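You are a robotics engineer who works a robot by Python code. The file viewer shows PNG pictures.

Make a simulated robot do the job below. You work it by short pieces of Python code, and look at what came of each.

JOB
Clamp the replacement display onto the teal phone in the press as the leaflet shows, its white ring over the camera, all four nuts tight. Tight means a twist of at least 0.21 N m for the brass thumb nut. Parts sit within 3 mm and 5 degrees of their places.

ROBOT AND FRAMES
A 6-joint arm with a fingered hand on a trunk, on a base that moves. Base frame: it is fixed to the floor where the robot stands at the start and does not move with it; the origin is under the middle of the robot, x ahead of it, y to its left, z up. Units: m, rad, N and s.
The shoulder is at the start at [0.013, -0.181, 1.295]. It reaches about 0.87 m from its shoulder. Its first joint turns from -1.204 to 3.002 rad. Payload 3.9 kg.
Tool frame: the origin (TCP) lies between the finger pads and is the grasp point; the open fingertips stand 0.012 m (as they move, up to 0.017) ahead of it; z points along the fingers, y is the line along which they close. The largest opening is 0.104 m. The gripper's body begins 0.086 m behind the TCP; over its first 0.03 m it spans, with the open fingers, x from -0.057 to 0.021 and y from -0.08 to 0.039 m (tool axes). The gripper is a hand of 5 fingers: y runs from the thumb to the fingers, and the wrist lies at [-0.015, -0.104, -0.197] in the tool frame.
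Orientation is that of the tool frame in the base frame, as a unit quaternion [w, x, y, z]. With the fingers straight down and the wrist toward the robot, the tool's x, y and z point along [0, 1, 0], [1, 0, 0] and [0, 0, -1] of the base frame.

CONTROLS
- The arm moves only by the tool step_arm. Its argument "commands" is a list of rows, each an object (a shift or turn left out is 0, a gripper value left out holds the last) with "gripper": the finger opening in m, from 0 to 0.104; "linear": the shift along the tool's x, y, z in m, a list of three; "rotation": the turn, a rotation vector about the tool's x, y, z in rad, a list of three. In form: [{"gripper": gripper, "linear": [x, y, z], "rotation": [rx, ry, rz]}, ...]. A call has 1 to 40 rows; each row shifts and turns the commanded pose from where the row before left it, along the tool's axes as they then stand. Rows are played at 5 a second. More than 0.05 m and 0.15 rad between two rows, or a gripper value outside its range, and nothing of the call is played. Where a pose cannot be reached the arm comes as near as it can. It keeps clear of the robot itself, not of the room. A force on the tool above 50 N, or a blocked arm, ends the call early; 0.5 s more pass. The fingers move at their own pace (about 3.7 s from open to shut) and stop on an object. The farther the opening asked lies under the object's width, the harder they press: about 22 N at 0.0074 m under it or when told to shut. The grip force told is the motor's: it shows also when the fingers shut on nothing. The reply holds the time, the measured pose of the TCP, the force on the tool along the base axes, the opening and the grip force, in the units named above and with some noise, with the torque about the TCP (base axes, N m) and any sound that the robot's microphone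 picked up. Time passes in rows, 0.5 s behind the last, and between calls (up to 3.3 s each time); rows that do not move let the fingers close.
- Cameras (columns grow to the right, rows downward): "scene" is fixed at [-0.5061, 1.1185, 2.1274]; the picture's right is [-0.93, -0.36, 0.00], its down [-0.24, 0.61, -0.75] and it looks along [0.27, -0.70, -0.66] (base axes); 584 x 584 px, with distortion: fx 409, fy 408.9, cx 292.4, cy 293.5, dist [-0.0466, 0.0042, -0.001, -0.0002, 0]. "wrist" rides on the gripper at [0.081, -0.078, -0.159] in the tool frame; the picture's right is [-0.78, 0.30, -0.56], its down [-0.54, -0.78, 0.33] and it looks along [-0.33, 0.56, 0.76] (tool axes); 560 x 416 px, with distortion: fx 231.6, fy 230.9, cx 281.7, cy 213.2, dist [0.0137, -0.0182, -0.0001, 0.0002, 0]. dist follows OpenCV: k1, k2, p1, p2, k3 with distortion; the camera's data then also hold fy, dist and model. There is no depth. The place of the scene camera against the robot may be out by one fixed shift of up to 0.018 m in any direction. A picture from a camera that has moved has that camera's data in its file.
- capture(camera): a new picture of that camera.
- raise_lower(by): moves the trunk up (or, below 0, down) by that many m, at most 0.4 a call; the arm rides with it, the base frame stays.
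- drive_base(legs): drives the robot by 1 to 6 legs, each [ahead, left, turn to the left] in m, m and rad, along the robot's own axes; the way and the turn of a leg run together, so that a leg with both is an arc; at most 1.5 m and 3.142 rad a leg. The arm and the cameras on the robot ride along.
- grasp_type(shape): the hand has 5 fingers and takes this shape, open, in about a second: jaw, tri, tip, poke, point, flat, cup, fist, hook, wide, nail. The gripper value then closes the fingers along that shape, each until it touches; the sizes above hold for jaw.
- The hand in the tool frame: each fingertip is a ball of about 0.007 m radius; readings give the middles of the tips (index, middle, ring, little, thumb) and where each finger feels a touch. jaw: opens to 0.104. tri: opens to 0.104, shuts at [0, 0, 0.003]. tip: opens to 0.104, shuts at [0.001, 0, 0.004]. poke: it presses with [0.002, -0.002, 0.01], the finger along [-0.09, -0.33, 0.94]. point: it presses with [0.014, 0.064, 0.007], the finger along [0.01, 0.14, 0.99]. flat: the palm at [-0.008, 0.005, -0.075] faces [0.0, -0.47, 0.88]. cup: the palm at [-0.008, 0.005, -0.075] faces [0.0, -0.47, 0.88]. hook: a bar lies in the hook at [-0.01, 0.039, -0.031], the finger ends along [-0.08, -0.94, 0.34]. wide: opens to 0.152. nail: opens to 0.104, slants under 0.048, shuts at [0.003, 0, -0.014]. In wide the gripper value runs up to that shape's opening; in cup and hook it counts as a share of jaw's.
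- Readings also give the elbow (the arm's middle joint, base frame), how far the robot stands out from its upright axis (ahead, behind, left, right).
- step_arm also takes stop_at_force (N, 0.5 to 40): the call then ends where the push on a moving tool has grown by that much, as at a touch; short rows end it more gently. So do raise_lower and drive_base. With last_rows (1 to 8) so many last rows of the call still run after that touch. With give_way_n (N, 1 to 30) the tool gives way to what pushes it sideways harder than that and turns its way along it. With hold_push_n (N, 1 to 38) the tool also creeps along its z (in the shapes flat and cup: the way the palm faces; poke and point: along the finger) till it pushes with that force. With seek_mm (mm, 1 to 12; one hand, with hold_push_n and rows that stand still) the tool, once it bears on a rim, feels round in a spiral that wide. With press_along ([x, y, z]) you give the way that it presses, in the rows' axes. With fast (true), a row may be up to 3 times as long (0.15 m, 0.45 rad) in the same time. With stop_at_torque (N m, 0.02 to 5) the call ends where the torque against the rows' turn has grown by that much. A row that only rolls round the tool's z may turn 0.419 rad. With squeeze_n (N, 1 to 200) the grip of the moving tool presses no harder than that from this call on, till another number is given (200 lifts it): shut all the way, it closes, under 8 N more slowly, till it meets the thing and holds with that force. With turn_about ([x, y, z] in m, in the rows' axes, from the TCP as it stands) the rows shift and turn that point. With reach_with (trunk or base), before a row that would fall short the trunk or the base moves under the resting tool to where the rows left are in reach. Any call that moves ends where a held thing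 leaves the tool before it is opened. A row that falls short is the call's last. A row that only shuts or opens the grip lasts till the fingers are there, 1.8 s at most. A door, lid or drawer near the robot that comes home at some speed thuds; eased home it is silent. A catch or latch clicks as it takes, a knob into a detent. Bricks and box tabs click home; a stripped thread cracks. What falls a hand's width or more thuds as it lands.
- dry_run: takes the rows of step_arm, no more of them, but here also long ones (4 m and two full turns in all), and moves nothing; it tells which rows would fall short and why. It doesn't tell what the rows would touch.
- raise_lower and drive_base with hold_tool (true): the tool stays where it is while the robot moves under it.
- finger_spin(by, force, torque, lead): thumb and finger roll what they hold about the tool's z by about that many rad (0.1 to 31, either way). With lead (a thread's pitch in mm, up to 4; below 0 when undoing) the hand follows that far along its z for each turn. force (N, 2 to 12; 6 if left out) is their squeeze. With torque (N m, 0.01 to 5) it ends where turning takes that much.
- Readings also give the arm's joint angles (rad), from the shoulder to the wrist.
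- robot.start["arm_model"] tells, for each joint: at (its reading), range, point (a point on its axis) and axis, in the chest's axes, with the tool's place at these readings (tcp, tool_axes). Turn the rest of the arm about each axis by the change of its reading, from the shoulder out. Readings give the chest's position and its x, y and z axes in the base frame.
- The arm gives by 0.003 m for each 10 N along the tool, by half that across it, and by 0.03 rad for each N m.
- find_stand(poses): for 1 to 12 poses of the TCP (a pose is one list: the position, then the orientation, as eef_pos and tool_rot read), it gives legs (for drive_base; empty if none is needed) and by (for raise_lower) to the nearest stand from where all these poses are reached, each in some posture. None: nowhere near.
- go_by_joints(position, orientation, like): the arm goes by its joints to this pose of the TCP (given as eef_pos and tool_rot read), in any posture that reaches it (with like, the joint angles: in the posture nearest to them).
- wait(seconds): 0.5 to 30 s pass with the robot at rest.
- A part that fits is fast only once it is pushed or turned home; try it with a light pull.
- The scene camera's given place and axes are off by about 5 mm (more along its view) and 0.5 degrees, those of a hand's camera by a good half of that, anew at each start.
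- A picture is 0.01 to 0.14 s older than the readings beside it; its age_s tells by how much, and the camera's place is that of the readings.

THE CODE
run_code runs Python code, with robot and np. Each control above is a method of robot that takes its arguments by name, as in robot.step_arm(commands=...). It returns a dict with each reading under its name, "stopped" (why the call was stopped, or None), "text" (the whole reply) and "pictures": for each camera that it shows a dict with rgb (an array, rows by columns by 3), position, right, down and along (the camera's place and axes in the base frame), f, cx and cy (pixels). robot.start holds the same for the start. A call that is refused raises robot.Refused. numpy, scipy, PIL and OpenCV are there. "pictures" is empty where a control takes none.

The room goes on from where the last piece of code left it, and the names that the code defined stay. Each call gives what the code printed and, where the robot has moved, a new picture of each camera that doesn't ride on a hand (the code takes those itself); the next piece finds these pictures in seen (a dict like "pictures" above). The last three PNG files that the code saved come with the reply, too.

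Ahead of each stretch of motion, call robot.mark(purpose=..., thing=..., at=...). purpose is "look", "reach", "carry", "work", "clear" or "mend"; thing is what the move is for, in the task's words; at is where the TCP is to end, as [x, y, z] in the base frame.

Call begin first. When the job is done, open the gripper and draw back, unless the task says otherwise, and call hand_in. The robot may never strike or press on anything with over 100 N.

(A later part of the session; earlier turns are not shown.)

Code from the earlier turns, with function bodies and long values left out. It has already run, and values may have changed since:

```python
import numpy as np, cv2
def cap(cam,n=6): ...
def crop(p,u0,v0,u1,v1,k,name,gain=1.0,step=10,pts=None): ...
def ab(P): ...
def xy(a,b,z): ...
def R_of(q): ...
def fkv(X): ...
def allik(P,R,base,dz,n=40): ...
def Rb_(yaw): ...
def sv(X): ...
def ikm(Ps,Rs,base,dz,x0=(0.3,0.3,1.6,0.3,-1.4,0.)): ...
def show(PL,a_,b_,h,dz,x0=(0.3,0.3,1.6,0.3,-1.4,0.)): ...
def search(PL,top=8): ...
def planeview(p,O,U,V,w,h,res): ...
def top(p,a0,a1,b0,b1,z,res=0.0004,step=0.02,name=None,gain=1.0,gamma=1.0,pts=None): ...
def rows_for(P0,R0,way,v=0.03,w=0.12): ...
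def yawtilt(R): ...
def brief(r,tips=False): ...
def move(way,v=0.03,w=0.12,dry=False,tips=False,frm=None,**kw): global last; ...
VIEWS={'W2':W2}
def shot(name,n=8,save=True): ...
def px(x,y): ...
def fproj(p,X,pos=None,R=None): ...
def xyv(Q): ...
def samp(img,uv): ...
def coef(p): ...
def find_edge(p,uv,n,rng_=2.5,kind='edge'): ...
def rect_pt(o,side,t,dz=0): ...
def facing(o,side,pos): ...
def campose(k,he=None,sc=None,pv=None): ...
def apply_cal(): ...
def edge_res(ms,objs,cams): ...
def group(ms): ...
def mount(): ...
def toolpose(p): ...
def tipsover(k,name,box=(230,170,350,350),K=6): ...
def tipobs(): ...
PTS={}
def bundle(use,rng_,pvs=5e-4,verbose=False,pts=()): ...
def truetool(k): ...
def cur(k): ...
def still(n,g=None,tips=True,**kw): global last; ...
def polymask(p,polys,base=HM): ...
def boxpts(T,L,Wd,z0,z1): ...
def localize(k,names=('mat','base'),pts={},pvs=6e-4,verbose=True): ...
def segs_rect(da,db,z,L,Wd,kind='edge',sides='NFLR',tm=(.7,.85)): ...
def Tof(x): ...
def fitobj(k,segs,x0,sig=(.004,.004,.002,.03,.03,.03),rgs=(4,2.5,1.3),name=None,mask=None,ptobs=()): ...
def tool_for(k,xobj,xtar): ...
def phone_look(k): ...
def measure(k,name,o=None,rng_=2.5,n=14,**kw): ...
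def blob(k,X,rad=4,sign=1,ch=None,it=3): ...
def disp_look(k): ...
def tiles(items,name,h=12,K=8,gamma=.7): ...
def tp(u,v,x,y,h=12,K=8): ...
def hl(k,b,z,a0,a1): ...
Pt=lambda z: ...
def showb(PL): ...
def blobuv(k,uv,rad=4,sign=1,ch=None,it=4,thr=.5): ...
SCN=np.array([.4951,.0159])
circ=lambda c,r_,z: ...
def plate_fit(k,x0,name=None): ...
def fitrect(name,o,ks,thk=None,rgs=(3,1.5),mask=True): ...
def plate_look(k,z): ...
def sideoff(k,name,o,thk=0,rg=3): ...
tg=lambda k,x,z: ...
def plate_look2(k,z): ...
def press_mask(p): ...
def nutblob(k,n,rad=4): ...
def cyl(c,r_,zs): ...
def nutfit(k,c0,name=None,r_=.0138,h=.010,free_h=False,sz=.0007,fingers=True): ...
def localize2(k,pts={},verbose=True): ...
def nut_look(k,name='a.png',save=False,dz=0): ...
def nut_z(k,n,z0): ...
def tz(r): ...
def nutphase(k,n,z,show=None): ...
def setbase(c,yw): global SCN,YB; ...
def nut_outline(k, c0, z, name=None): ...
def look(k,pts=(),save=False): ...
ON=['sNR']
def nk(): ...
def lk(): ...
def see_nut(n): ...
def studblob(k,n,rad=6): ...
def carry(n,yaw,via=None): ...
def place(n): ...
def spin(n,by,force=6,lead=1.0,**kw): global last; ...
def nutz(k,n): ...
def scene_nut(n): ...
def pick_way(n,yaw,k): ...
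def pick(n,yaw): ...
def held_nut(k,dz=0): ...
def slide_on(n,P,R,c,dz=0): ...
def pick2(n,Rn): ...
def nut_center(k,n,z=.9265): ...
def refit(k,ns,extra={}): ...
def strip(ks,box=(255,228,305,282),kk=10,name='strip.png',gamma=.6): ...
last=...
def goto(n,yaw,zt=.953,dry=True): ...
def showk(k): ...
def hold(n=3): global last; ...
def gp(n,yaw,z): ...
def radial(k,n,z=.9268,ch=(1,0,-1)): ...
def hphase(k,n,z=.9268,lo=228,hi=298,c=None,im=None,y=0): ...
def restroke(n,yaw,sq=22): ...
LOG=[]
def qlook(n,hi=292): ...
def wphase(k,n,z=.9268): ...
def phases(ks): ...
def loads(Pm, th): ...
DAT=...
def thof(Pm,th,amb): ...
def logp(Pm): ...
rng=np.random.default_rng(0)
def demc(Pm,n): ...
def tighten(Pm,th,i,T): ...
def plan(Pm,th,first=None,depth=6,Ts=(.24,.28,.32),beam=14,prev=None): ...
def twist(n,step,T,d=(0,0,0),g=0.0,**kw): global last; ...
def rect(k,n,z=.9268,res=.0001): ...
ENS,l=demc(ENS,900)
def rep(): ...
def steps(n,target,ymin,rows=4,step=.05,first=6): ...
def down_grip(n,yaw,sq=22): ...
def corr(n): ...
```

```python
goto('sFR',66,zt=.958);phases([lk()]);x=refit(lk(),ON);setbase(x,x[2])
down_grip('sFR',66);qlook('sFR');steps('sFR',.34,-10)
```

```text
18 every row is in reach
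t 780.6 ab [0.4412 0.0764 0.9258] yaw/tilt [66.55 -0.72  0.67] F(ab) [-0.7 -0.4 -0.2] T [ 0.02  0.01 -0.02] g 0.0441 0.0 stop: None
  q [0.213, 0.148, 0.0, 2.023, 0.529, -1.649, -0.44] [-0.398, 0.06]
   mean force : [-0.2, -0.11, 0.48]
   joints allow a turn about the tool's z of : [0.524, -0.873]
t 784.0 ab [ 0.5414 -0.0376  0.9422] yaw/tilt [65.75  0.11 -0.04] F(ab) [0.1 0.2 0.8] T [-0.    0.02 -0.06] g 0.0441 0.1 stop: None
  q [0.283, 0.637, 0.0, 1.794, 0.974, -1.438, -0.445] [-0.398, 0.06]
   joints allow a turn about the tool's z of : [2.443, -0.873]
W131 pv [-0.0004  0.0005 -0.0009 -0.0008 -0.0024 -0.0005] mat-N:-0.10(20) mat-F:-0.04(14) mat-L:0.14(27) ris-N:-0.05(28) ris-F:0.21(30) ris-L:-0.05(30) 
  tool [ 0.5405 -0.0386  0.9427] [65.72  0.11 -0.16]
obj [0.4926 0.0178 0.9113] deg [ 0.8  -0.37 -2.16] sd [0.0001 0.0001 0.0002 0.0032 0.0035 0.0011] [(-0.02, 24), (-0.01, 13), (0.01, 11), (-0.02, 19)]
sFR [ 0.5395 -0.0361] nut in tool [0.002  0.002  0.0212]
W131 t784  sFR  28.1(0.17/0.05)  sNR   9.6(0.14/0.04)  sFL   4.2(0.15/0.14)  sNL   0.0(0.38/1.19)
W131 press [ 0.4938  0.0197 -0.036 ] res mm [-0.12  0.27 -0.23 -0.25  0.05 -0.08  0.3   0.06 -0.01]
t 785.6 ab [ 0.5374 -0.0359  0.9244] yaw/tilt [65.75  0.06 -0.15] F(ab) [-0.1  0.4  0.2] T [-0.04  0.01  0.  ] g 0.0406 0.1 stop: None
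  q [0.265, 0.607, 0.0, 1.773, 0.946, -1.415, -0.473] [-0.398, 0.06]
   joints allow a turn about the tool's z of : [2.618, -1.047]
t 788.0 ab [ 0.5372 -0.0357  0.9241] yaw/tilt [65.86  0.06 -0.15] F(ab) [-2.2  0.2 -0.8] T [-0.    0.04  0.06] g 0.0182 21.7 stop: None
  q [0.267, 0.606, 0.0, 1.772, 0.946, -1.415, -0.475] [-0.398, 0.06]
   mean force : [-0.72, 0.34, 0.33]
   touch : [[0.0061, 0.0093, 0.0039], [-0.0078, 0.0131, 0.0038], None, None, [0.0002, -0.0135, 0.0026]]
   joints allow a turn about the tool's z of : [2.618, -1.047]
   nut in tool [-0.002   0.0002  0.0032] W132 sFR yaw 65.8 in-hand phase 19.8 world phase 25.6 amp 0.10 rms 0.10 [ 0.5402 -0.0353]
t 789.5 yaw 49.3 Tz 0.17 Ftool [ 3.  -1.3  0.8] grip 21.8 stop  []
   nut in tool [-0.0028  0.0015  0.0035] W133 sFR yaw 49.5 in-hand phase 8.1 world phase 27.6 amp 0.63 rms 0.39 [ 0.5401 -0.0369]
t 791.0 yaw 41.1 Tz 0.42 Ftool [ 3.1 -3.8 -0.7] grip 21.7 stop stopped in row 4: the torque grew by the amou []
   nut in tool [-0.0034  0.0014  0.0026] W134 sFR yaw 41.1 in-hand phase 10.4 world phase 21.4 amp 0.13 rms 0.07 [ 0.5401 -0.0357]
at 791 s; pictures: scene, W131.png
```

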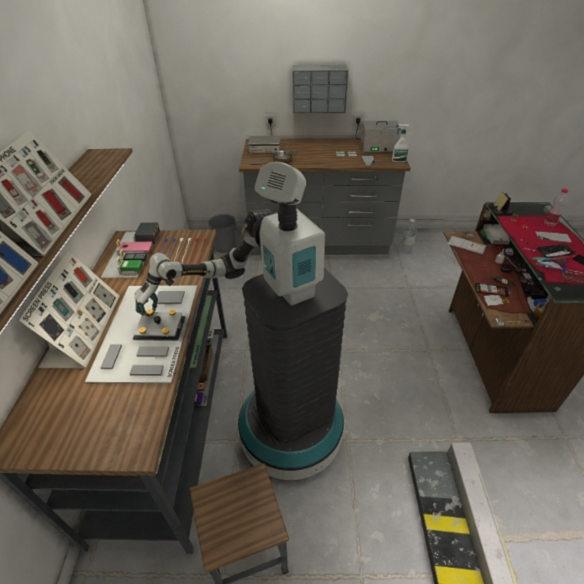

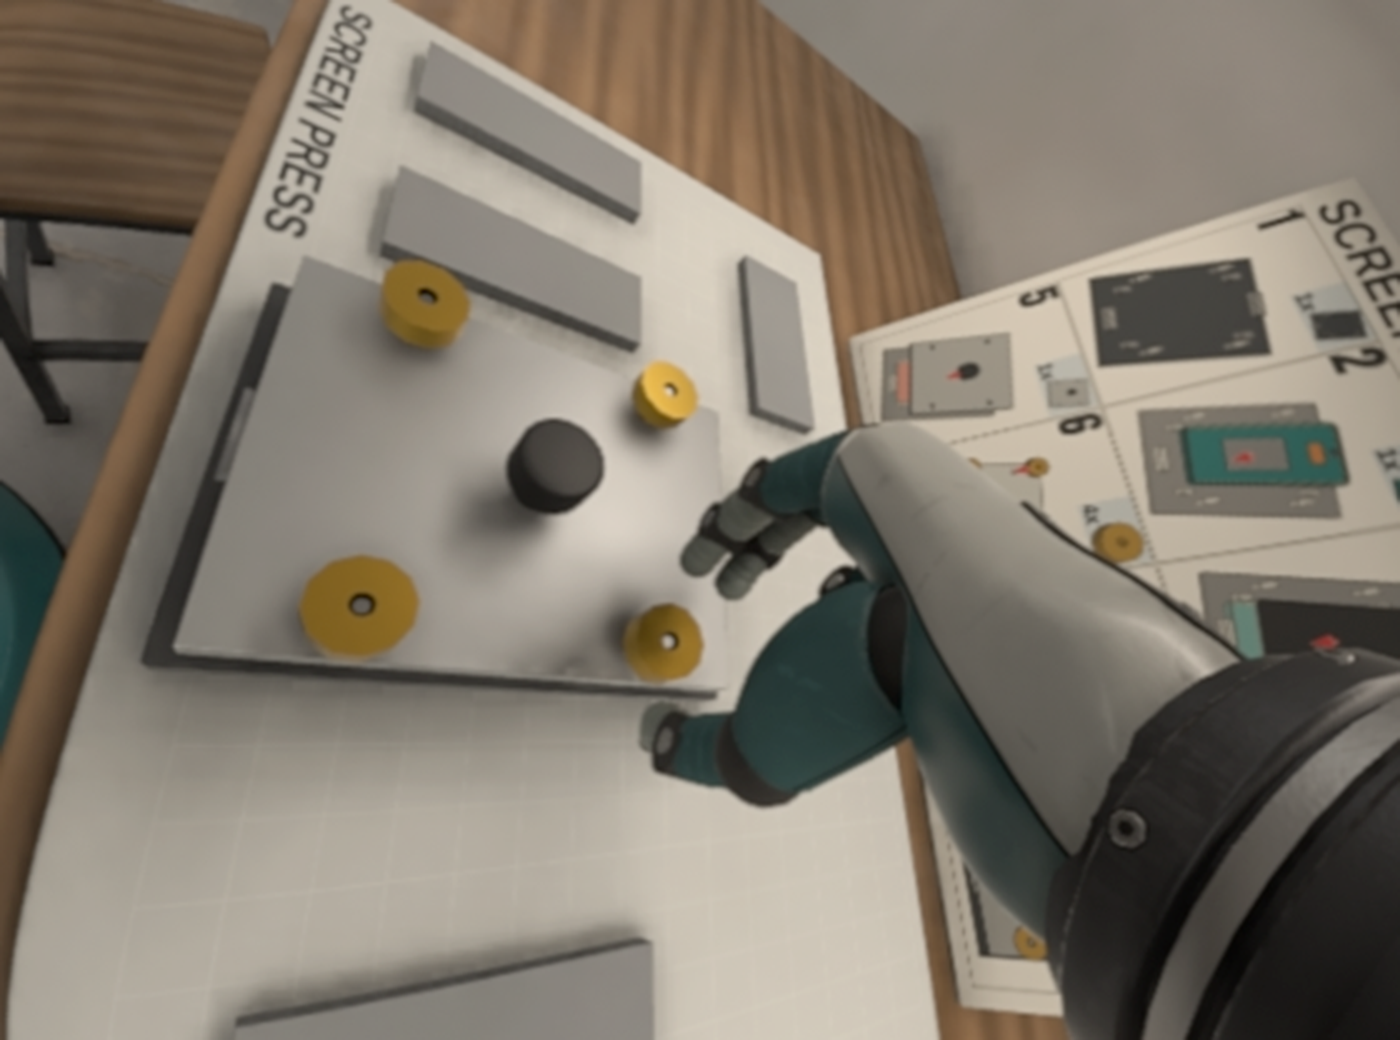

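```python
P,R=cur(lk());a=ab(P);y0=yawtilt(R)[0]
way=[(xy(a[0],a[1],.955),Rb_(y0),.046,.012),(xy(.525,-.06,1.0),Rb_(y0),.08,.025),(xy(.49,-.14,1.05),Rb_(y0),.08,.03)]
move(way,dry=True,frm=(P,R))
robot.mark(purpose='clear',thing='brass thumb nut',at=xy(.49,-.14,1.05).tolist())
still(1,.046,tips=False);move(way,frm=(P,R))
k=nk();look(k,save=True);refit(k,ON)
for n in ON: nutz(k,n)
uv=fproj(VIEWS[k],xy(*SCN,.91))[0].astype(int);crop(VIEWS[k],uv[0]-90,uv[1]-75,uv[0]+90,uv[1]+75,7,'final.png',gain=1.25,step=0)
ps=cap('scene',8);crop(ps,70,215,230,395,6,'scene_final.png',gain=1.2,step=0)
```

```text
10 would fall short: row 8, 9, 10 (row 8: the arm can't take that pose from this posture; short by 0.004 m and 0.0 rad; the last pose is in reach with the trunk moved by -0.3 m; with reach_with the robot looks for a place from which the rows are in reach)
fingertips at the last pose, as now bent (base frame): [[0.503, 0.066, 1.045], [0.523, 0.061, 1.045], [0.526, 0.034, 1.114], [0.536, 0.028, 1.12], [0.502, 0.033, 1.047]]
t 792.6 ab [ 0.5373 -0.0345  0.9221] yaw/tilt [40.37 -0.12  0.23] F(ab) [-0.1 -0.1  0.3] T [0.   0.   0.01] g 0.0479 0.1 stop: None
  q [0.19, 0.504, 0.0, 1.883, 0.576, -1.374, -0.028] [-0.398, 0.06]
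   mean force : [-0.83, -0.39, 0.02]
   joints allow a turn about the tool's z of : [2.094, -1.396]
t 795.1 ab [ 0.5062 -0.0956  1.0234] yaw/tilt [40.26  0.    0.  ] F(ab) [0.1 0.8 0.2] T [ 0.02 -0.01  0.02] g 0.0767 0.1 stop: None
  q [-0.199, 1.398, 0.0, 2.182, 1.004, -0.915, 0.52] [-0.398, 0.06]
   out of reach, approached as far as the arm can : row 8 (row 8: the arm can't take that pose from this posture; short by 0.004 m and 0.0 rad)
   joints allow a turn about the tool's z of : [1.396, -0.349]
W135 pv [ 0.0008  0.0006 -0.0002 -0.0007  0.0006 -0.0003] mat-N:-0.07(26) mat-F:-0.05(17) mat-L:0.01(30) mat-R:-0.00(20) ris-F:0.24(30) ris-L:0.05(30) 
  tool [ 0.506  -0.0964  1.023 ] [40.38 -0.09  0.02]
obj [0.4928 0.0186 0.9109] deg [ 0.4  -0.05 -1.95] sd [0.0001 0.0002 0.0004 0.0053 0.0051 0.0018] [(-0.0, 24), (-0.0, 23), (0.02, 13), (-0.03, 16)]
W135 press [ 0.494   0.0196 -0.0353] res mm [-0.01  0.06 -0.09 -0.07 -0.01  0.05  0.11 -0.04  0.  ]
sNR top z 0.9277 miss [ 0.0002 -0.0002]
W135 vertex at 9.0 deg (mod 30), amp 0.10 mm, rms 0.06, n 141
sFL top z 0.9277 miss [ 0.0002 -0.0002]
W135 vertex at 11.2 deg (mod 30), amp 0.04 mm, rms 0.09, n 141
sNL top z 0.9268 miss [ 0.0002 -0.0001]
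W135 vertex at 16.1 deg (mod 30), amp 0.10 mm, rms 0.11, n 141
sFR top z 0.9276 miss [ 0.     -0.0001]
W135 vertex at 22.7 deg (mod 30), amp 0.03 mm, rms 0.12, n 129
at 795 s; pictures: scene, W135.png, final.png, scene_final.png
```

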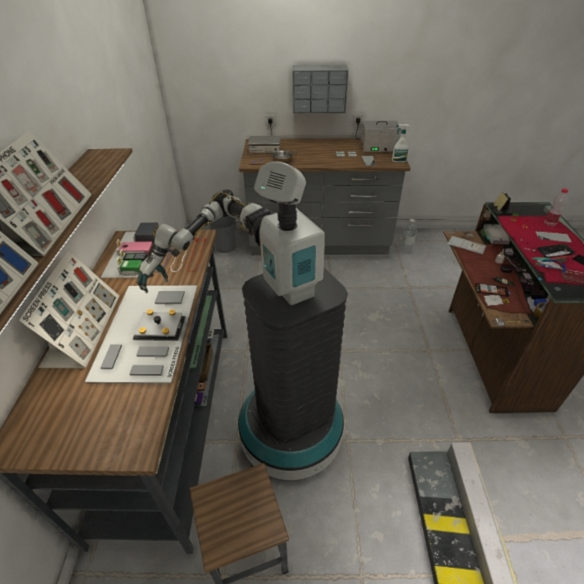

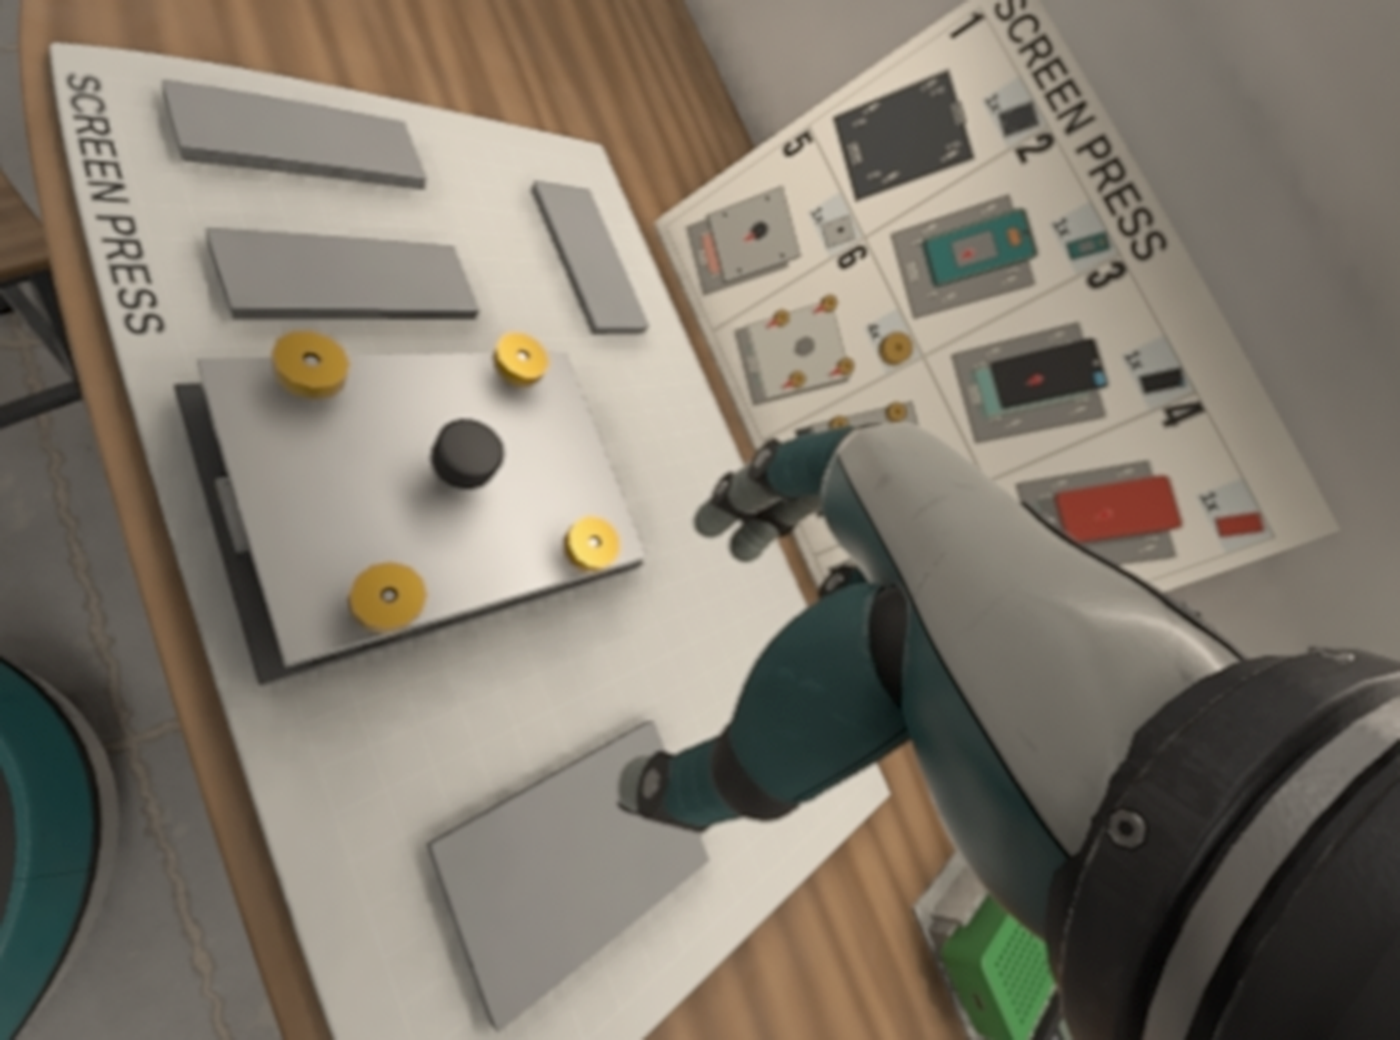

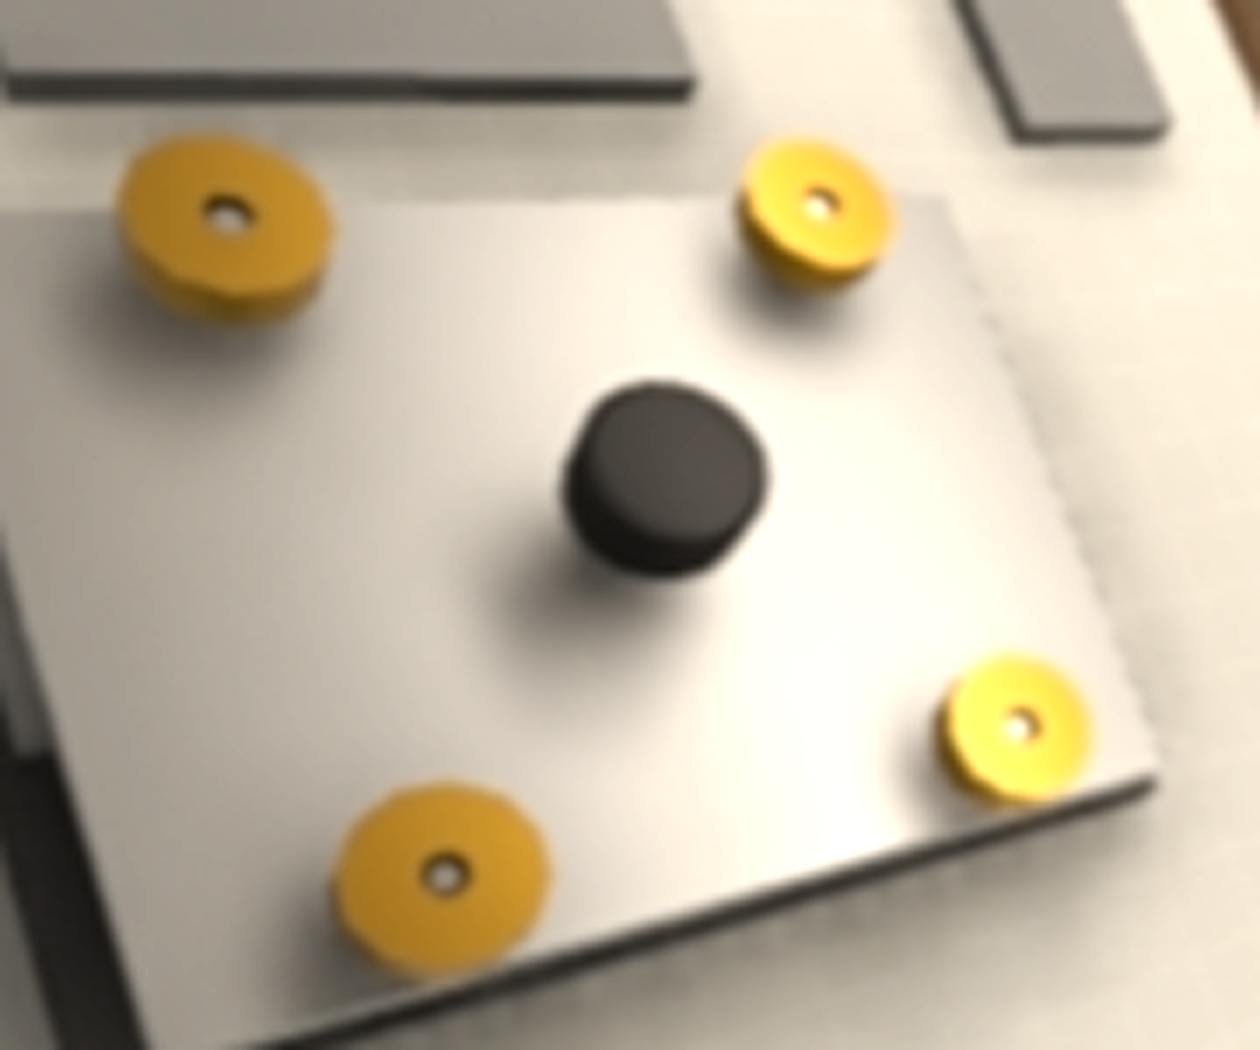

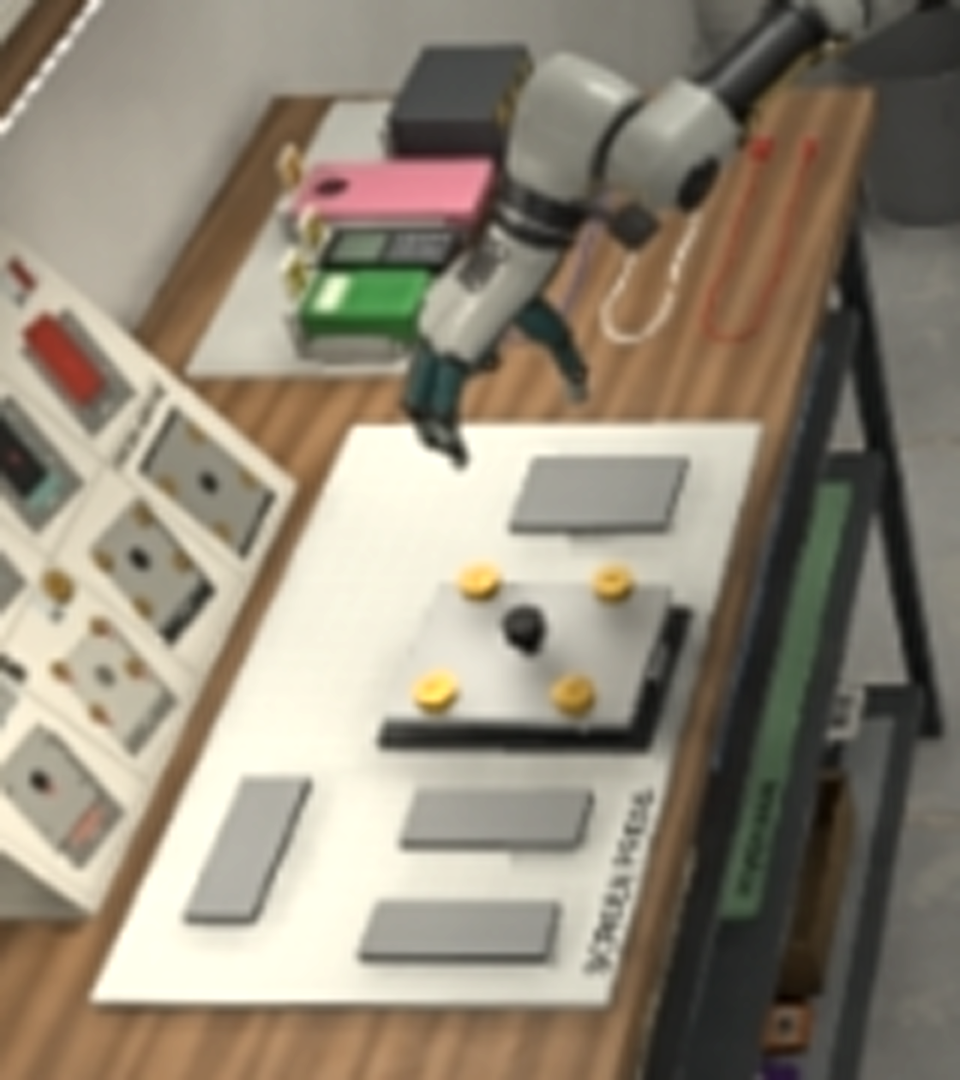

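Request:
hand_in()

```text
Handed in.
```

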